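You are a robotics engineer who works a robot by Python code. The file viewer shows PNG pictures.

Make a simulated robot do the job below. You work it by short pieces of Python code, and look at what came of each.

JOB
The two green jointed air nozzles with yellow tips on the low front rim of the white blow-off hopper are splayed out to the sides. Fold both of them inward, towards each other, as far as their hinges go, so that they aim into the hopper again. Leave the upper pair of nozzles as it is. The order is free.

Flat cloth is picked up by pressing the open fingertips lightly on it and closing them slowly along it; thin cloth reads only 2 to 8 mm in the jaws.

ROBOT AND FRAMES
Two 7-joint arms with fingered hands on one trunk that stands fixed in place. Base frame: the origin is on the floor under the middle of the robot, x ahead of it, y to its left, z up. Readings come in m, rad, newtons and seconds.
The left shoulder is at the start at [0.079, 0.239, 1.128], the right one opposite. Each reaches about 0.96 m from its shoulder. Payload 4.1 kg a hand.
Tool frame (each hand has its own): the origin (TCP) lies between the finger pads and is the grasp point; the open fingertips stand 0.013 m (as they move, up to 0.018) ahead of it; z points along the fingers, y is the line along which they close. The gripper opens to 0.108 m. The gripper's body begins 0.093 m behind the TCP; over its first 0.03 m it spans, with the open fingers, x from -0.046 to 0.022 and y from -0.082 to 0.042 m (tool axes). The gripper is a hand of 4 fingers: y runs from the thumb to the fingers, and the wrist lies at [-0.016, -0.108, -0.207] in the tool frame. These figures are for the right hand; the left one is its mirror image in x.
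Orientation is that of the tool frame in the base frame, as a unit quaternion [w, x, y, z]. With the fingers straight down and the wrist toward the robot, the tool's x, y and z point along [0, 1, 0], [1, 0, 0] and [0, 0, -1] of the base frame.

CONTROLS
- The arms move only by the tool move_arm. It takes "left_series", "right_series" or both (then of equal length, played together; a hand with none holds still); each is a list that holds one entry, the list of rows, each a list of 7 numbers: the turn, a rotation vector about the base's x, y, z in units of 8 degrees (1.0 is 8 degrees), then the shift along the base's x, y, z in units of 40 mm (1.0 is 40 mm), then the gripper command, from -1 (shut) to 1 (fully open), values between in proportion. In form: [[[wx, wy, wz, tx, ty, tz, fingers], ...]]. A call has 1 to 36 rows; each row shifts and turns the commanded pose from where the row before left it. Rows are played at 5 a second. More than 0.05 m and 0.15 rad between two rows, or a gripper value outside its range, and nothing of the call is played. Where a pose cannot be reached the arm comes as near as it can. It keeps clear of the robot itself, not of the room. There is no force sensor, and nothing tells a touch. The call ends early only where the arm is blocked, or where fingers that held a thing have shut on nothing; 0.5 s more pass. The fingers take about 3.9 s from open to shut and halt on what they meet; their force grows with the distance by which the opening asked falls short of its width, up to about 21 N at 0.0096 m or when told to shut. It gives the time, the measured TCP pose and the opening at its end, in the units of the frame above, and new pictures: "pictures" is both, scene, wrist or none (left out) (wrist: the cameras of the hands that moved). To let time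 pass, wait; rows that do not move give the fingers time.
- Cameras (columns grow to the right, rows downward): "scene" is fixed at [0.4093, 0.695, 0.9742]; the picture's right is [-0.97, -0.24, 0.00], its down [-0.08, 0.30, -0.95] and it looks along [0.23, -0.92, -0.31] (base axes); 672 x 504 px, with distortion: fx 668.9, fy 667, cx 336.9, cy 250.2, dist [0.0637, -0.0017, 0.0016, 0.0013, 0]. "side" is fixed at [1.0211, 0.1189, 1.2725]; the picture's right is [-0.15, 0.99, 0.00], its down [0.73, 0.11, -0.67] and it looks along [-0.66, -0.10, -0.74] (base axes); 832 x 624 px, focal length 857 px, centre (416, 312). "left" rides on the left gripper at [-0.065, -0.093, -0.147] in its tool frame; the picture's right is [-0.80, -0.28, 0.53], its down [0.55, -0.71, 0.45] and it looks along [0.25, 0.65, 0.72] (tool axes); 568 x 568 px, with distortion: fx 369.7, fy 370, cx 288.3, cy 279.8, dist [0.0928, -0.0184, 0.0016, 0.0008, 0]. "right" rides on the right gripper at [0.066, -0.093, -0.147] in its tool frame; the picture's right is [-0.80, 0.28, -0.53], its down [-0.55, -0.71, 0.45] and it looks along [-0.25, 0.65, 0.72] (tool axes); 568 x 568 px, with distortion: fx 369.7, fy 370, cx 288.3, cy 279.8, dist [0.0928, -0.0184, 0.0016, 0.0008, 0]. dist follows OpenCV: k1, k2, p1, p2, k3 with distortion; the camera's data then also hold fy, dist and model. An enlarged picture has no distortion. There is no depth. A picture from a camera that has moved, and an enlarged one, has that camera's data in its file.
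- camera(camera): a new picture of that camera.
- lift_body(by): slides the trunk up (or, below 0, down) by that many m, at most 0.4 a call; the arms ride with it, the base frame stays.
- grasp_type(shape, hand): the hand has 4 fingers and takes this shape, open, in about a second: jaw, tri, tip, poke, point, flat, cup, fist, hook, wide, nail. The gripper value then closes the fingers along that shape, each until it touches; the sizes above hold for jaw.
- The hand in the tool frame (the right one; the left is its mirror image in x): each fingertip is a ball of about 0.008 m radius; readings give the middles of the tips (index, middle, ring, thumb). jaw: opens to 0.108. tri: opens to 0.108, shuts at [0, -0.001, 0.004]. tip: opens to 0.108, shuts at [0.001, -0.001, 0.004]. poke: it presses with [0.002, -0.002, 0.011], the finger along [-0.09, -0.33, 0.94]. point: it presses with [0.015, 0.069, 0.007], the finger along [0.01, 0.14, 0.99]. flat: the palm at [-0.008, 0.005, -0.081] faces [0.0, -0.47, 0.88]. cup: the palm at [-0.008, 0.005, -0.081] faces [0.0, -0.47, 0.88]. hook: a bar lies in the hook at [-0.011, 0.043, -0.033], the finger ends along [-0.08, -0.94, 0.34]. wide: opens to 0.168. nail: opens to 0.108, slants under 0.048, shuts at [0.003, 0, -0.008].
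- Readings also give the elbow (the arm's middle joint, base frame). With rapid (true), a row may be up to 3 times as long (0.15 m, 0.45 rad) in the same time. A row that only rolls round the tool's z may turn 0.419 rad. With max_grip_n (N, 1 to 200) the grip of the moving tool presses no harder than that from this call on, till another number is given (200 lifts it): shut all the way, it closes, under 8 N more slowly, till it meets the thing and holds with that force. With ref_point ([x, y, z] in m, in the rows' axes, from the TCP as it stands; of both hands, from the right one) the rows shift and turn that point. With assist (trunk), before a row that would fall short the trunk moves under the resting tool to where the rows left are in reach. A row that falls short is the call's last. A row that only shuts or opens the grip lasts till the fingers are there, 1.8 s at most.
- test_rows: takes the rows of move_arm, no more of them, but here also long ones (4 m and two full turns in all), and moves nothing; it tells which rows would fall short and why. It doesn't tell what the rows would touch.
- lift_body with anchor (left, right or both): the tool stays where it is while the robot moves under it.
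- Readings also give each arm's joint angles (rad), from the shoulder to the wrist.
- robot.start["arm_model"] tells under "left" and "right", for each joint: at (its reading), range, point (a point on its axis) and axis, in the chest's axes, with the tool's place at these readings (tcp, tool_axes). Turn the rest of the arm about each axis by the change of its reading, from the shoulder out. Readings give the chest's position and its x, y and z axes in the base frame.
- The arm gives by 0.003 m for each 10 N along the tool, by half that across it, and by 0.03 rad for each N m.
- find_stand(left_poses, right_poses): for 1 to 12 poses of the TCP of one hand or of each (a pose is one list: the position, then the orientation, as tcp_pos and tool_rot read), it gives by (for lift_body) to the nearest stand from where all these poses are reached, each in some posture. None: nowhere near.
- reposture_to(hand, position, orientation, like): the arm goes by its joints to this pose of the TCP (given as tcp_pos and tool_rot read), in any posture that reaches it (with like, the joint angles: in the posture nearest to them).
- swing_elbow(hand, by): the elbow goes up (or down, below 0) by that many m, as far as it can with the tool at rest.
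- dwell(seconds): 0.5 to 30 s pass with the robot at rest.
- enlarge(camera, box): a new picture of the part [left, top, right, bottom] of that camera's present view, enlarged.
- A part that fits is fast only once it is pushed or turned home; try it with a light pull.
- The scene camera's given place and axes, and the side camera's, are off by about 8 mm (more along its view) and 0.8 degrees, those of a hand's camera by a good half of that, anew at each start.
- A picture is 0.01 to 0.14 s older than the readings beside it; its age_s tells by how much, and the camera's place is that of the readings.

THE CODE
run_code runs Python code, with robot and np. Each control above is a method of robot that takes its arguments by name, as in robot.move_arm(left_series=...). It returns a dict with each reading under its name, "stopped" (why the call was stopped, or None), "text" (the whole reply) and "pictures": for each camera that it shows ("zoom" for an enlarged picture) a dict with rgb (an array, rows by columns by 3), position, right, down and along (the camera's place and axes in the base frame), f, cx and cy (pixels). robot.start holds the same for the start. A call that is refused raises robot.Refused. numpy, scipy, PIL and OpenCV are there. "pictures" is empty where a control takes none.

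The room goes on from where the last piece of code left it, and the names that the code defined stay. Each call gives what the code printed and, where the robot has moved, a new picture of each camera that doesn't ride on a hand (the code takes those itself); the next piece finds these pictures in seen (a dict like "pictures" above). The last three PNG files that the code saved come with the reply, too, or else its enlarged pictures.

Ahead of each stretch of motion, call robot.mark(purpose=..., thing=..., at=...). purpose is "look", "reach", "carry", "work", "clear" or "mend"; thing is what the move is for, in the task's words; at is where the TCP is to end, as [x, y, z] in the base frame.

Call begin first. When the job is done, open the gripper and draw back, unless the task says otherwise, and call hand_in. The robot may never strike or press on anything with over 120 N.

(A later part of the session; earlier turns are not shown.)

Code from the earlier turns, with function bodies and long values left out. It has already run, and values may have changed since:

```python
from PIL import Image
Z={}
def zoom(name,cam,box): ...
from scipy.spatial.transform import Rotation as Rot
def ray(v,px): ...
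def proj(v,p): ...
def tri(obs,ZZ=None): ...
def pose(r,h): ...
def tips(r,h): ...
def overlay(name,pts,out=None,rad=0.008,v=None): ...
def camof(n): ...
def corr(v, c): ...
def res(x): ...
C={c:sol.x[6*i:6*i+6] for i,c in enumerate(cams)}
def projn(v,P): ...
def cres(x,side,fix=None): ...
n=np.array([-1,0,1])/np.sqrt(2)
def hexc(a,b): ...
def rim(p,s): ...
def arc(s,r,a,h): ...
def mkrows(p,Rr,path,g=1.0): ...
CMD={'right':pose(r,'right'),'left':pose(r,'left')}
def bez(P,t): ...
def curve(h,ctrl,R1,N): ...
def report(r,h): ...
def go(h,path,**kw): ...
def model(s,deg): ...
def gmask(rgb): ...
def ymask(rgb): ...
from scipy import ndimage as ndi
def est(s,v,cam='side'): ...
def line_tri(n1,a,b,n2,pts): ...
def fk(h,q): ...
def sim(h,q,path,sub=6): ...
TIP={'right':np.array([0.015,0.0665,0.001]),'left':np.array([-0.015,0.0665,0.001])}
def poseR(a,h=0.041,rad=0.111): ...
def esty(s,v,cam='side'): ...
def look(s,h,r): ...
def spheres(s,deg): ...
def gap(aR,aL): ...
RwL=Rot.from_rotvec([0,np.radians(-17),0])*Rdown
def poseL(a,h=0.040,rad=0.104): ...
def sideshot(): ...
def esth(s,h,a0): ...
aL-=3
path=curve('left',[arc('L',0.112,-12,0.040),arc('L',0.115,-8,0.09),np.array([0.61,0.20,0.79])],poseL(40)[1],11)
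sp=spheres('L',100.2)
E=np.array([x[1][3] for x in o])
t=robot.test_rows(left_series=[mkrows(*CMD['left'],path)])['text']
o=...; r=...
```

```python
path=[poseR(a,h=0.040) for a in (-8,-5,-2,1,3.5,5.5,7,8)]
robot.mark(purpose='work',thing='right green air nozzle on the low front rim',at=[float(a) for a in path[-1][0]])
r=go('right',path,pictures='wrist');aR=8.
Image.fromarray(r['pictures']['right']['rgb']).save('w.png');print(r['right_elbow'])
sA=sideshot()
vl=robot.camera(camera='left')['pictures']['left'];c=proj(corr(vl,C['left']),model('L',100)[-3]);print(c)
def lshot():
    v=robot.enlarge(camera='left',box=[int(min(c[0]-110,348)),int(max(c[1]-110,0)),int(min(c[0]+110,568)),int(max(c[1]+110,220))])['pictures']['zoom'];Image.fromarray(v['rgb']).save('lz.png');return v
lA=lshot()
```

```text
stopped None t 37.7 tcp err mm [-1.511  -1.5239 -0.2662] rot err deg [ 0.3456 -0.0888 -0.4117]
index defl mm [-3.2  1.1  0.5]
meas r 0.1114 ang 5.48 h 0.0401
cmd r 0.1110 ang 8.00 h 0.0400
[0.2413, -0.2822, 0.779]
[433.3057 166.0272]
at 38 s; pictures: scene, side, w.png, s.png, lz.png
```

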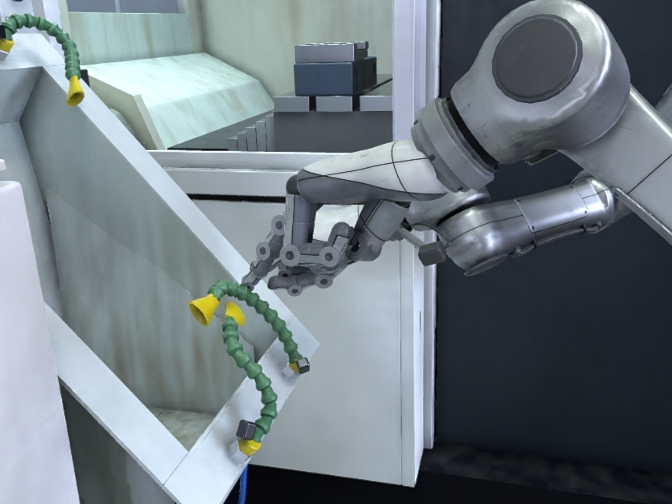

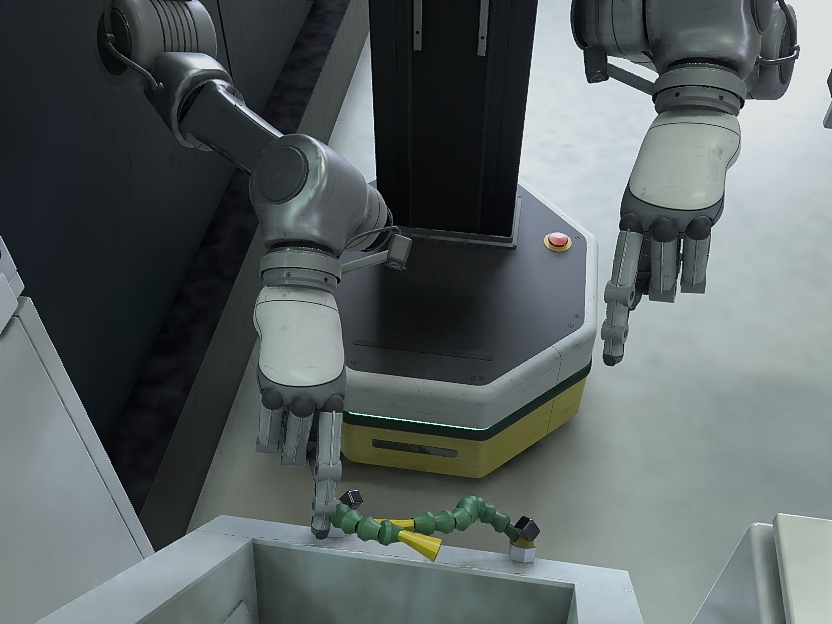

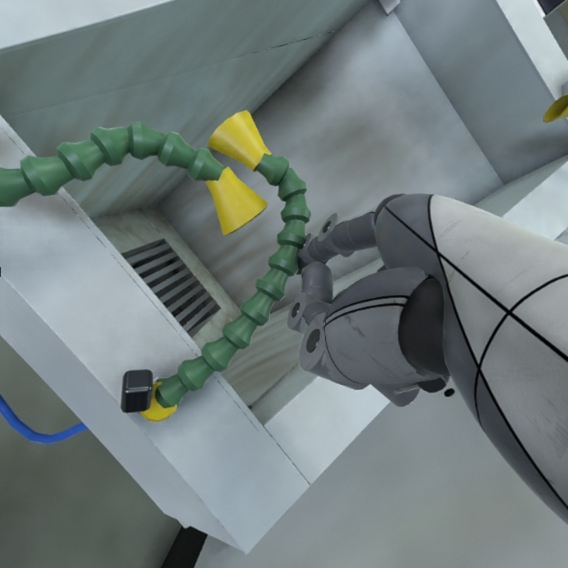

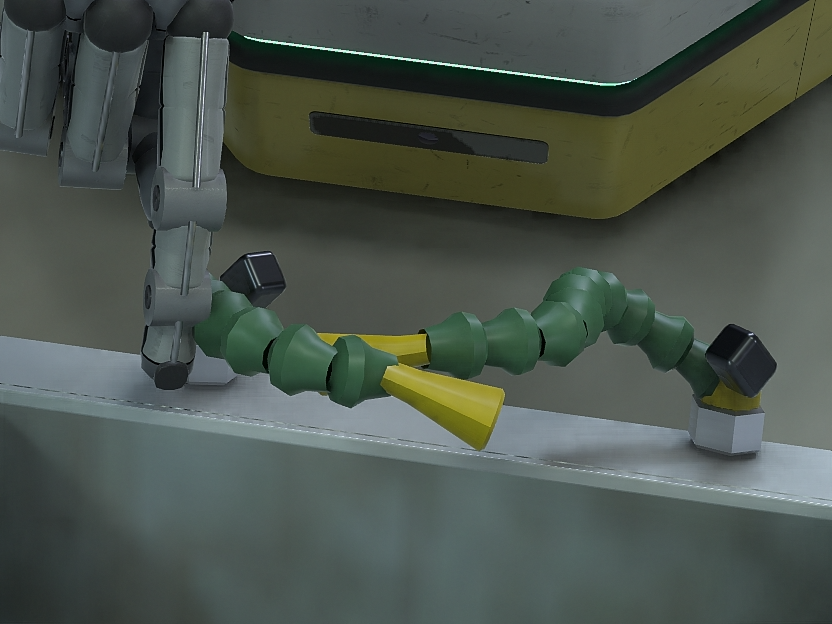

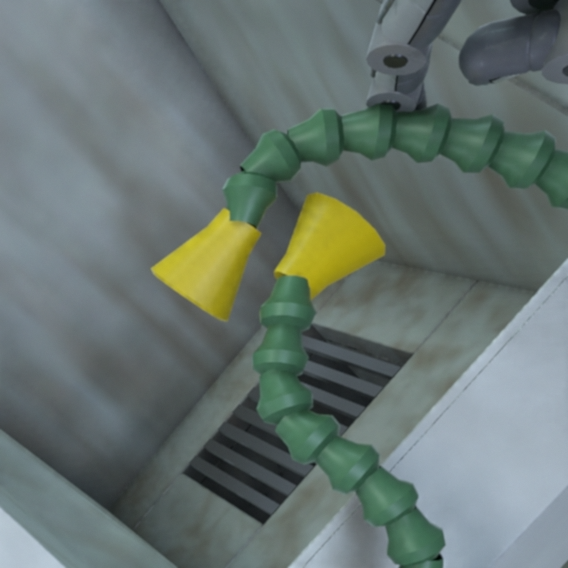

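```python
def est2(v,cam):
    v=corr(v,C[cam]);lab,k=ndi.label(ymask(v['rgb']));out=[]
    cs=[(np.array(ndi.center_of_mass(lab==i))[::-1]) for i in range(1,k+1) if (lab==i).sum()>300]
    for s in 'RL':
        f=lambda a:proj(v,(lambda m:0.62*m[-2]+0.38*m[-3])(model(s,a)))
        c=min(cs,key=lambda c:np.linalg.norm(c-f(101)))
        A=np.arange(85,115,0.1);e=[np.linalg.norm(f(a)-c) for a in A];i=np.argmin(e);out.append((s,round(float(A[i]),1),c.round(1)))
    return out
print(est2(lA,'left'))
path=[poseR(a,h=0.040) for a in (8.9,9.8)]
robot.mark(purpose='work',thing='right green air nozzle on the low front rim',at=[float(a) for a in path[-1][0]])
r=go('right',path);aR=9.8
sB=sideshot();lB=lshot();print(est2(lB,'left'),r['right_elbow'])
for s_ in (sA,sB):
    m=ymask(s_['rgb'])[375:460,380:560];print(ndi.center_of_mass(m))
```

```text
[('R', 99.5, array([210.4, 264.3])), ('L', 100.5, array([328.5, 243.4]))]
stopped None t 38.6 tcp err mm [-0.6296 -4.969   0.0153] rot err deg [ 0.5826 -0.1819 -1.035 ]
index defl mm [-1.8  0.1 -1.8]
meas r 0.1115 ang 5.79 h 0.0421
cmd r 0.1110 ang 9.80 h 0.0400
[('R', 99.5, array([210. , 265.2])), ('L', 100.5, array([328.2, 244.2]))] [0.2429, -0.2875, 0.7817]
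(np.float64(27.937742435996896), np.float64(70.75232738557021))
(np.float64(27.94817546583851), np.float64(70.74301242236025))
at 39 s; pictures: scene, side, s.png, lz.png
```

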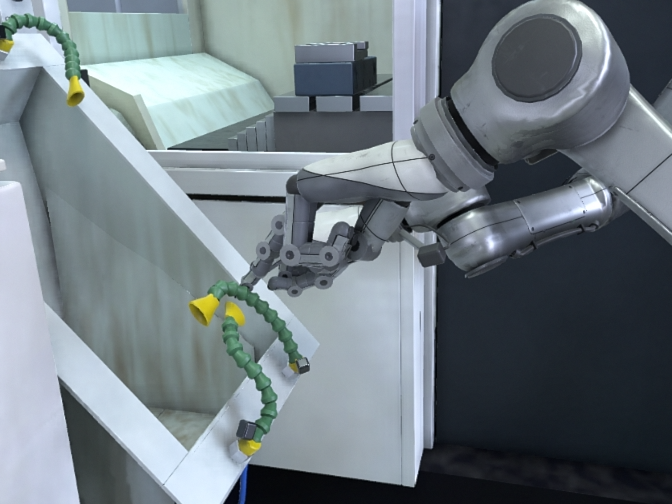

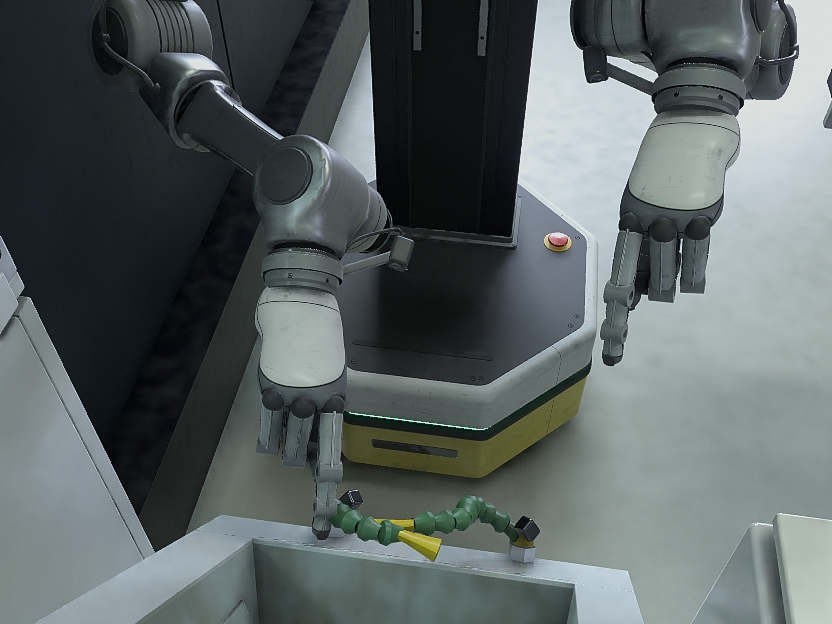

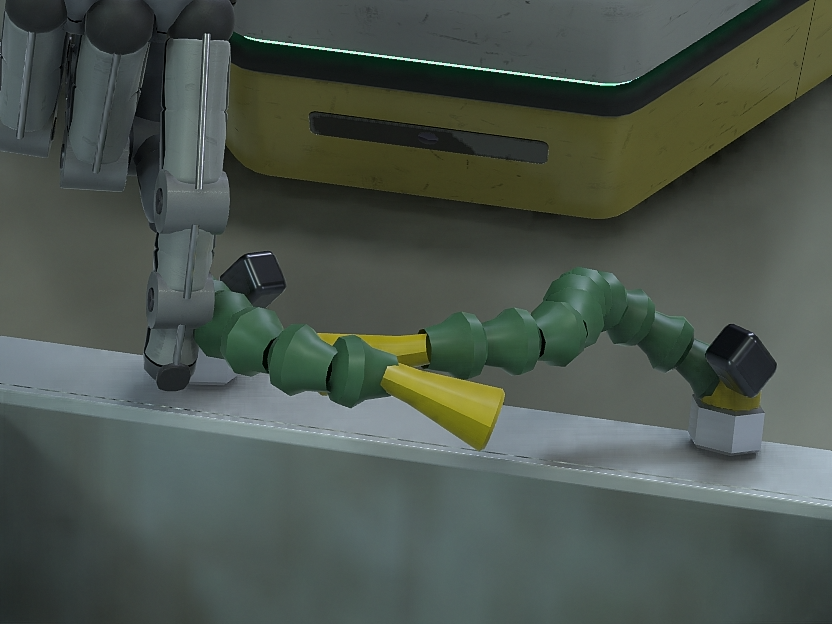

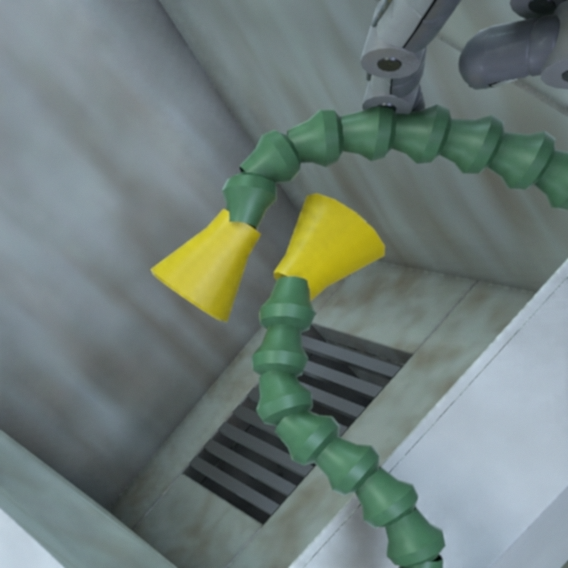

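```python
Rend=Rot.from_rotvec(n*np.radians(6))*RwL
path=curve('right',[arc('R',0.116,-10,0.040),arc('R',0.118,-13,0.09),np.array([0.62,-0.045,0.79])],Rend,10)
sp=spheres('R',100)
for p,Rk in path[:6]:
    F=p+Rk.apply(TIP['right']-np.outer(np.linspace(0,0.07,15),[0,0.36,0.93]))
    print((np.linalg.norm(F[:,None]-sp[None,:,:3],axis=2)-sp[:,3]-0.008).min().round(4),end=' ')
o=sim('right',r['right_joint angles'],path);E=np.array([x[1][3] for x in o]);print(E[::2])
t=robot.test_rows(right_series=[mkrows(*CMD['right'],path)])['text'];print(t)
if t.startswith('every') and E[:,1].min()>-0.32:
    robot.mark(purpose='clear',thing='right green air nozzle on the low front rim',at=[float(a) for a in path[-1][0]])
    r=go('right',path);print(r['text'])
    sC=sideshot();lC=lshot();print(est2(lC,'left'),ndi.center_of_mass(ymask(sC['rgb'])[375:460,380:560]))
    zoom('sceneU2','scene',[0,0,200,150])
    print([ndi.center_of_mass(ymask(Z[k]['rgb'])[240:380,200:300]) for k in ('sceneU','sceneU2')])
```

```text
-0.0071 0.0039 0.0166 0.034 0.0552 0.0779 [[ 0.2463 -0.2889  0.7846]
 [ 0.2364 -0.3061  0.7829]
 [ 0.2207 -0.3132  0.7775]
 [ 0.2099 -0.3065  0.772 ]
 [ 0.2056 -0.3002  0.7693]]
every row is in reach
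right fingertips at the last pose, as now bent (base frame): [[0.619, -0.046, 0.792], [0.532, -0.074, 0.83], [0.529, -0.09, 0.837], [0.58, -0.05, 0.81]]
stopped None t 40.9 tcp err mm [-0.4477  1.0063  1.9521] rot err deg [ 0.0484 -0.165   0.2973]
index defl mm [-0.3  1.4 -1. ]
meas r 0.1271 ang -14.67 h 0.1922
cmd r 0.1247 ang -15.53 h 0.1900
time_s: 40.9
left_tcp_pos: [0.551, 0.2307, 0.7763]
left_tool_rot: [0.042, 0.774, 0.611, 0.161]
left_gripper_width: 0.0001
left_shape: point
left_fingertips: [[-0.0155, 0.0678, -0.0003], [0.0097, -0.008, -0.0606], [0.0272, -0.0106, -0.0672], [-0.0105, 0.0344, -0.0306]]
left_joint angles: [0.066, 0.309, -0.37, 2.269, -0.072, -1.349, 0.213]
left_elbow: [0.125, 0.3458, 0.7603]
right_tcp_pos: [0.557, -0.065, 0.7748]
right_tool_rot: [0.127, 0.667, 0.73, 0.084]
right_gripper_width: 0.0002
right_shape: point
right_fingertips: [[0.0147, 0.0679, 0.0], [-0.0108, -0.0076, -0.0612], [-0.0269, -0.0096, -0.0681], [0.011, 0.0336, -0.0289]]
right_joint angles: [0.284, 0.239, -0.81, 2.098, -0.36, -1.492, 0.775]
right_elbow: [0.2046, -0.3035, 0.766]
right joints allow a turn about the tool's z of: [0.698, -5.76]
trunk travel left (down, up): [-0.632, 0.308]
chest position: [0.0027, 0.0004, 1.1248]
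chest axes: [[1.0, 0.0, -0.0025], [0.0, 1.0, -0.0005], [0.0025, 0.0005, 1.0]]
[('R', 99.5, array([210.7, 263.4])), ('L', 100.5, array([328.7, 242.5]))] (np.float64(27.956252419667052), np.float64(70.75106465350368))
sceneU2 (506, 672, 3) {'position': array([0.4093, 0.695 , 0.9742]), 'right': array([-0.97  , -0.2431,  0.    ]), 'down': array([-0.0758,  0.3024, -0.9502]), 'along': array([ 0.231 , -0.9217, -0.3117]), 'f': 2263.2, 'cx': 1127.3, 'cy': 841.4, 'age_s': 0.041}
[(np.float64(71.0137684854666), np.float64(49.976797552269254)), (np.float64(70.9632277834525), np.float64(49.959397344228805))]
at 41 s; pictures: scene, side, s.png, lz.png, sceneU2.png
```

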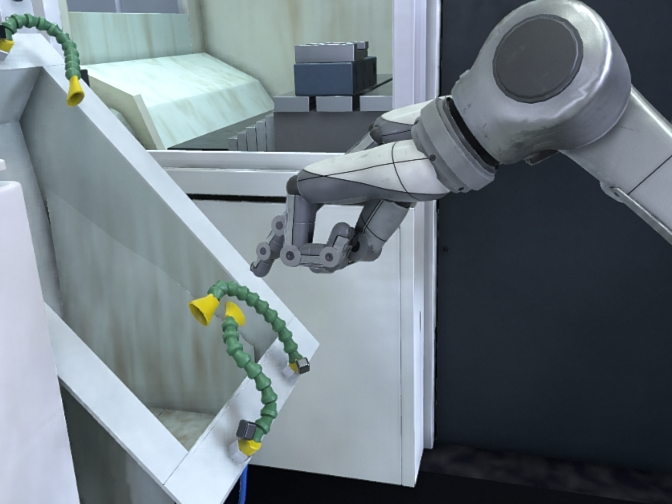

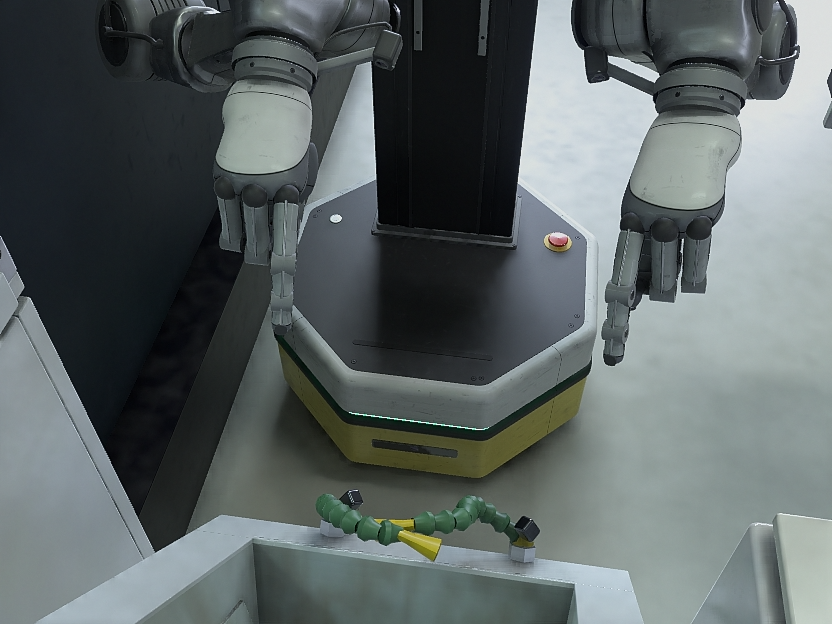

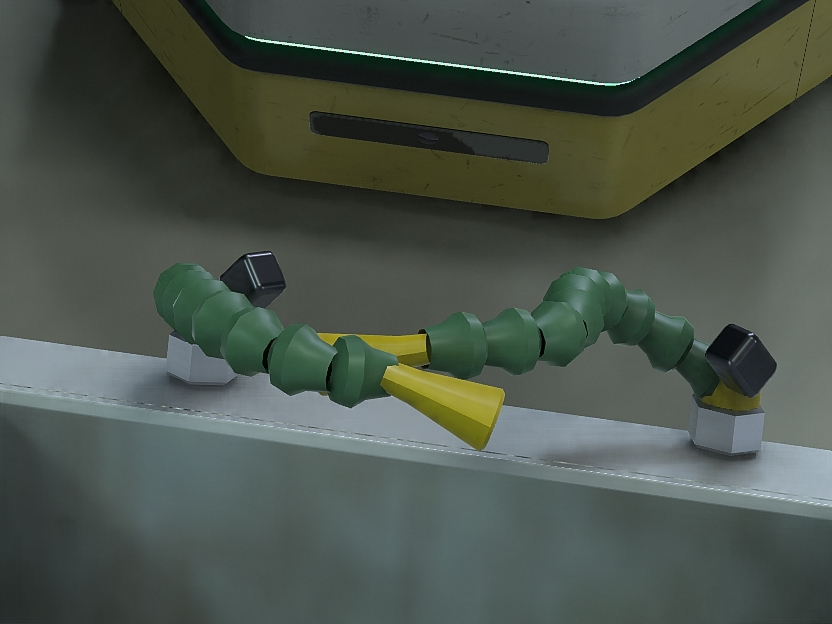

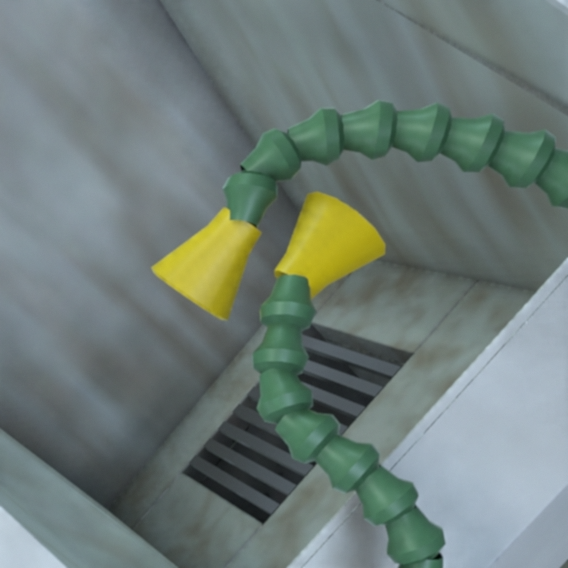

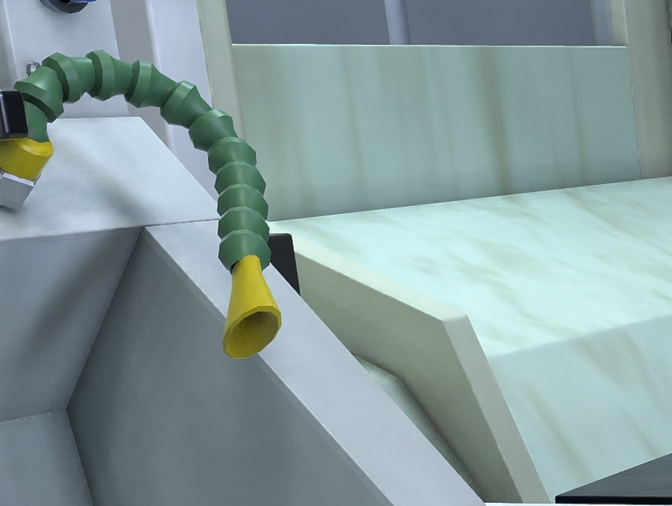

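```python
for h in ('right','left'):
    robot.mark(purpose='clear',thing=h+' green air nozzle on the low front rim',at=[float(a) for a in r[h+'_tcp_pos']])
    r=robot.grasp_type(shape='jaw',hand=h)
print(r['time_s'],r['left_gripper_width'],r['right_gripper_width'])
sD=sideshot();lD=lshot();print(est2(lD,'left'),ndi.center_of_mass(ymask(sD['rgb'])[375:460,380:560]))
```

```text
42.7 0.1015 0.1045
[('R', 99.5, array([210.5, 263.2])), ('L', 100.5, array([328.5, 242.3]))] (np.float64(27.941050998642623), np.float64(70.71941050998643))
at 43 s; pictures: scene, side, s.png, lz.png
```

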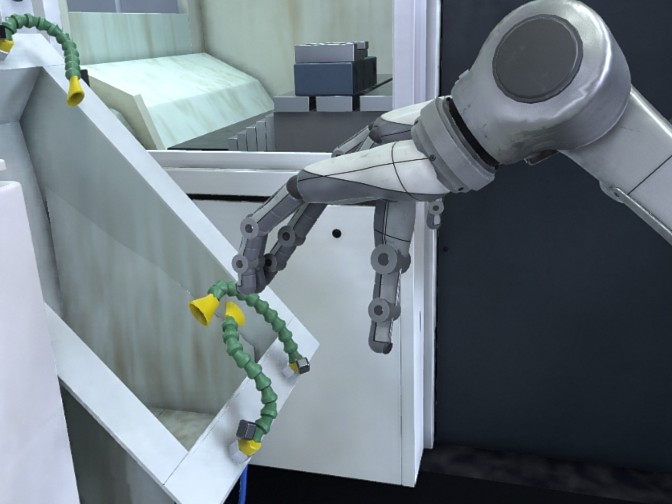

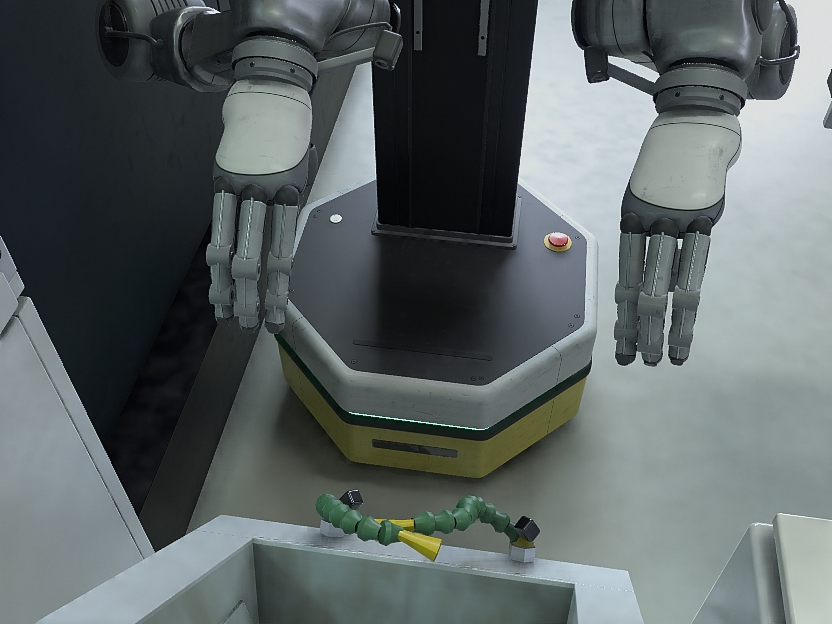

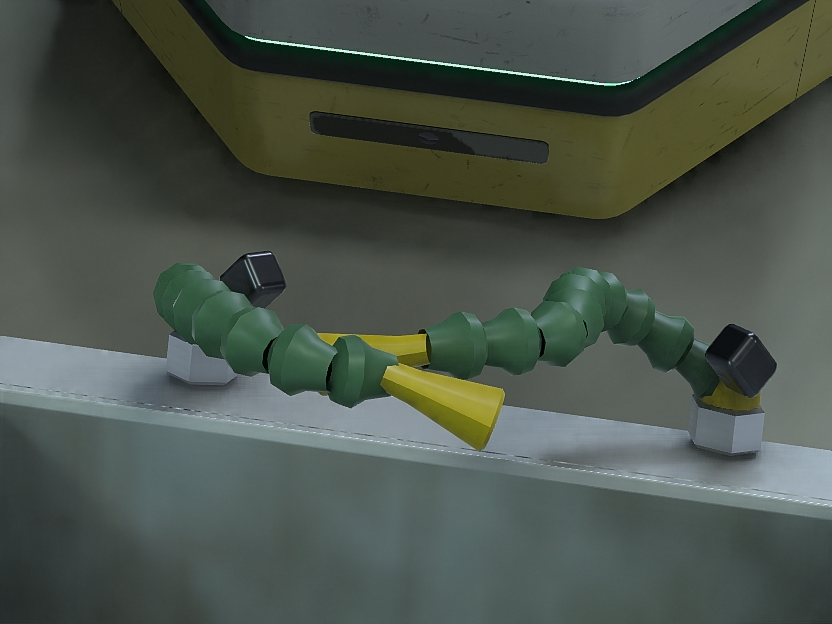

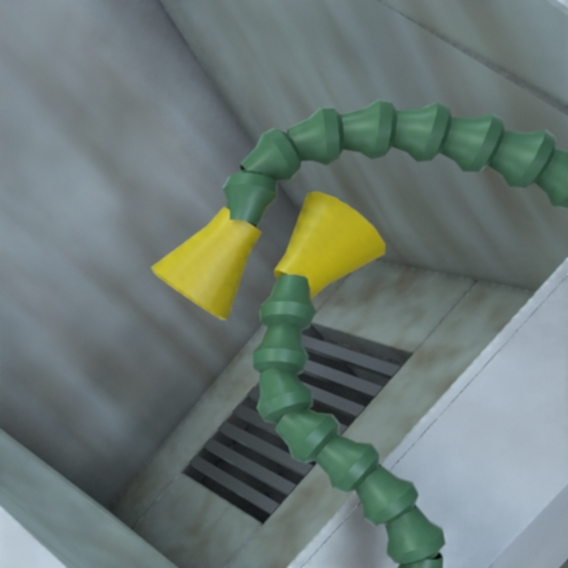

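Request:
hand_in()

```text
Handed in.
```

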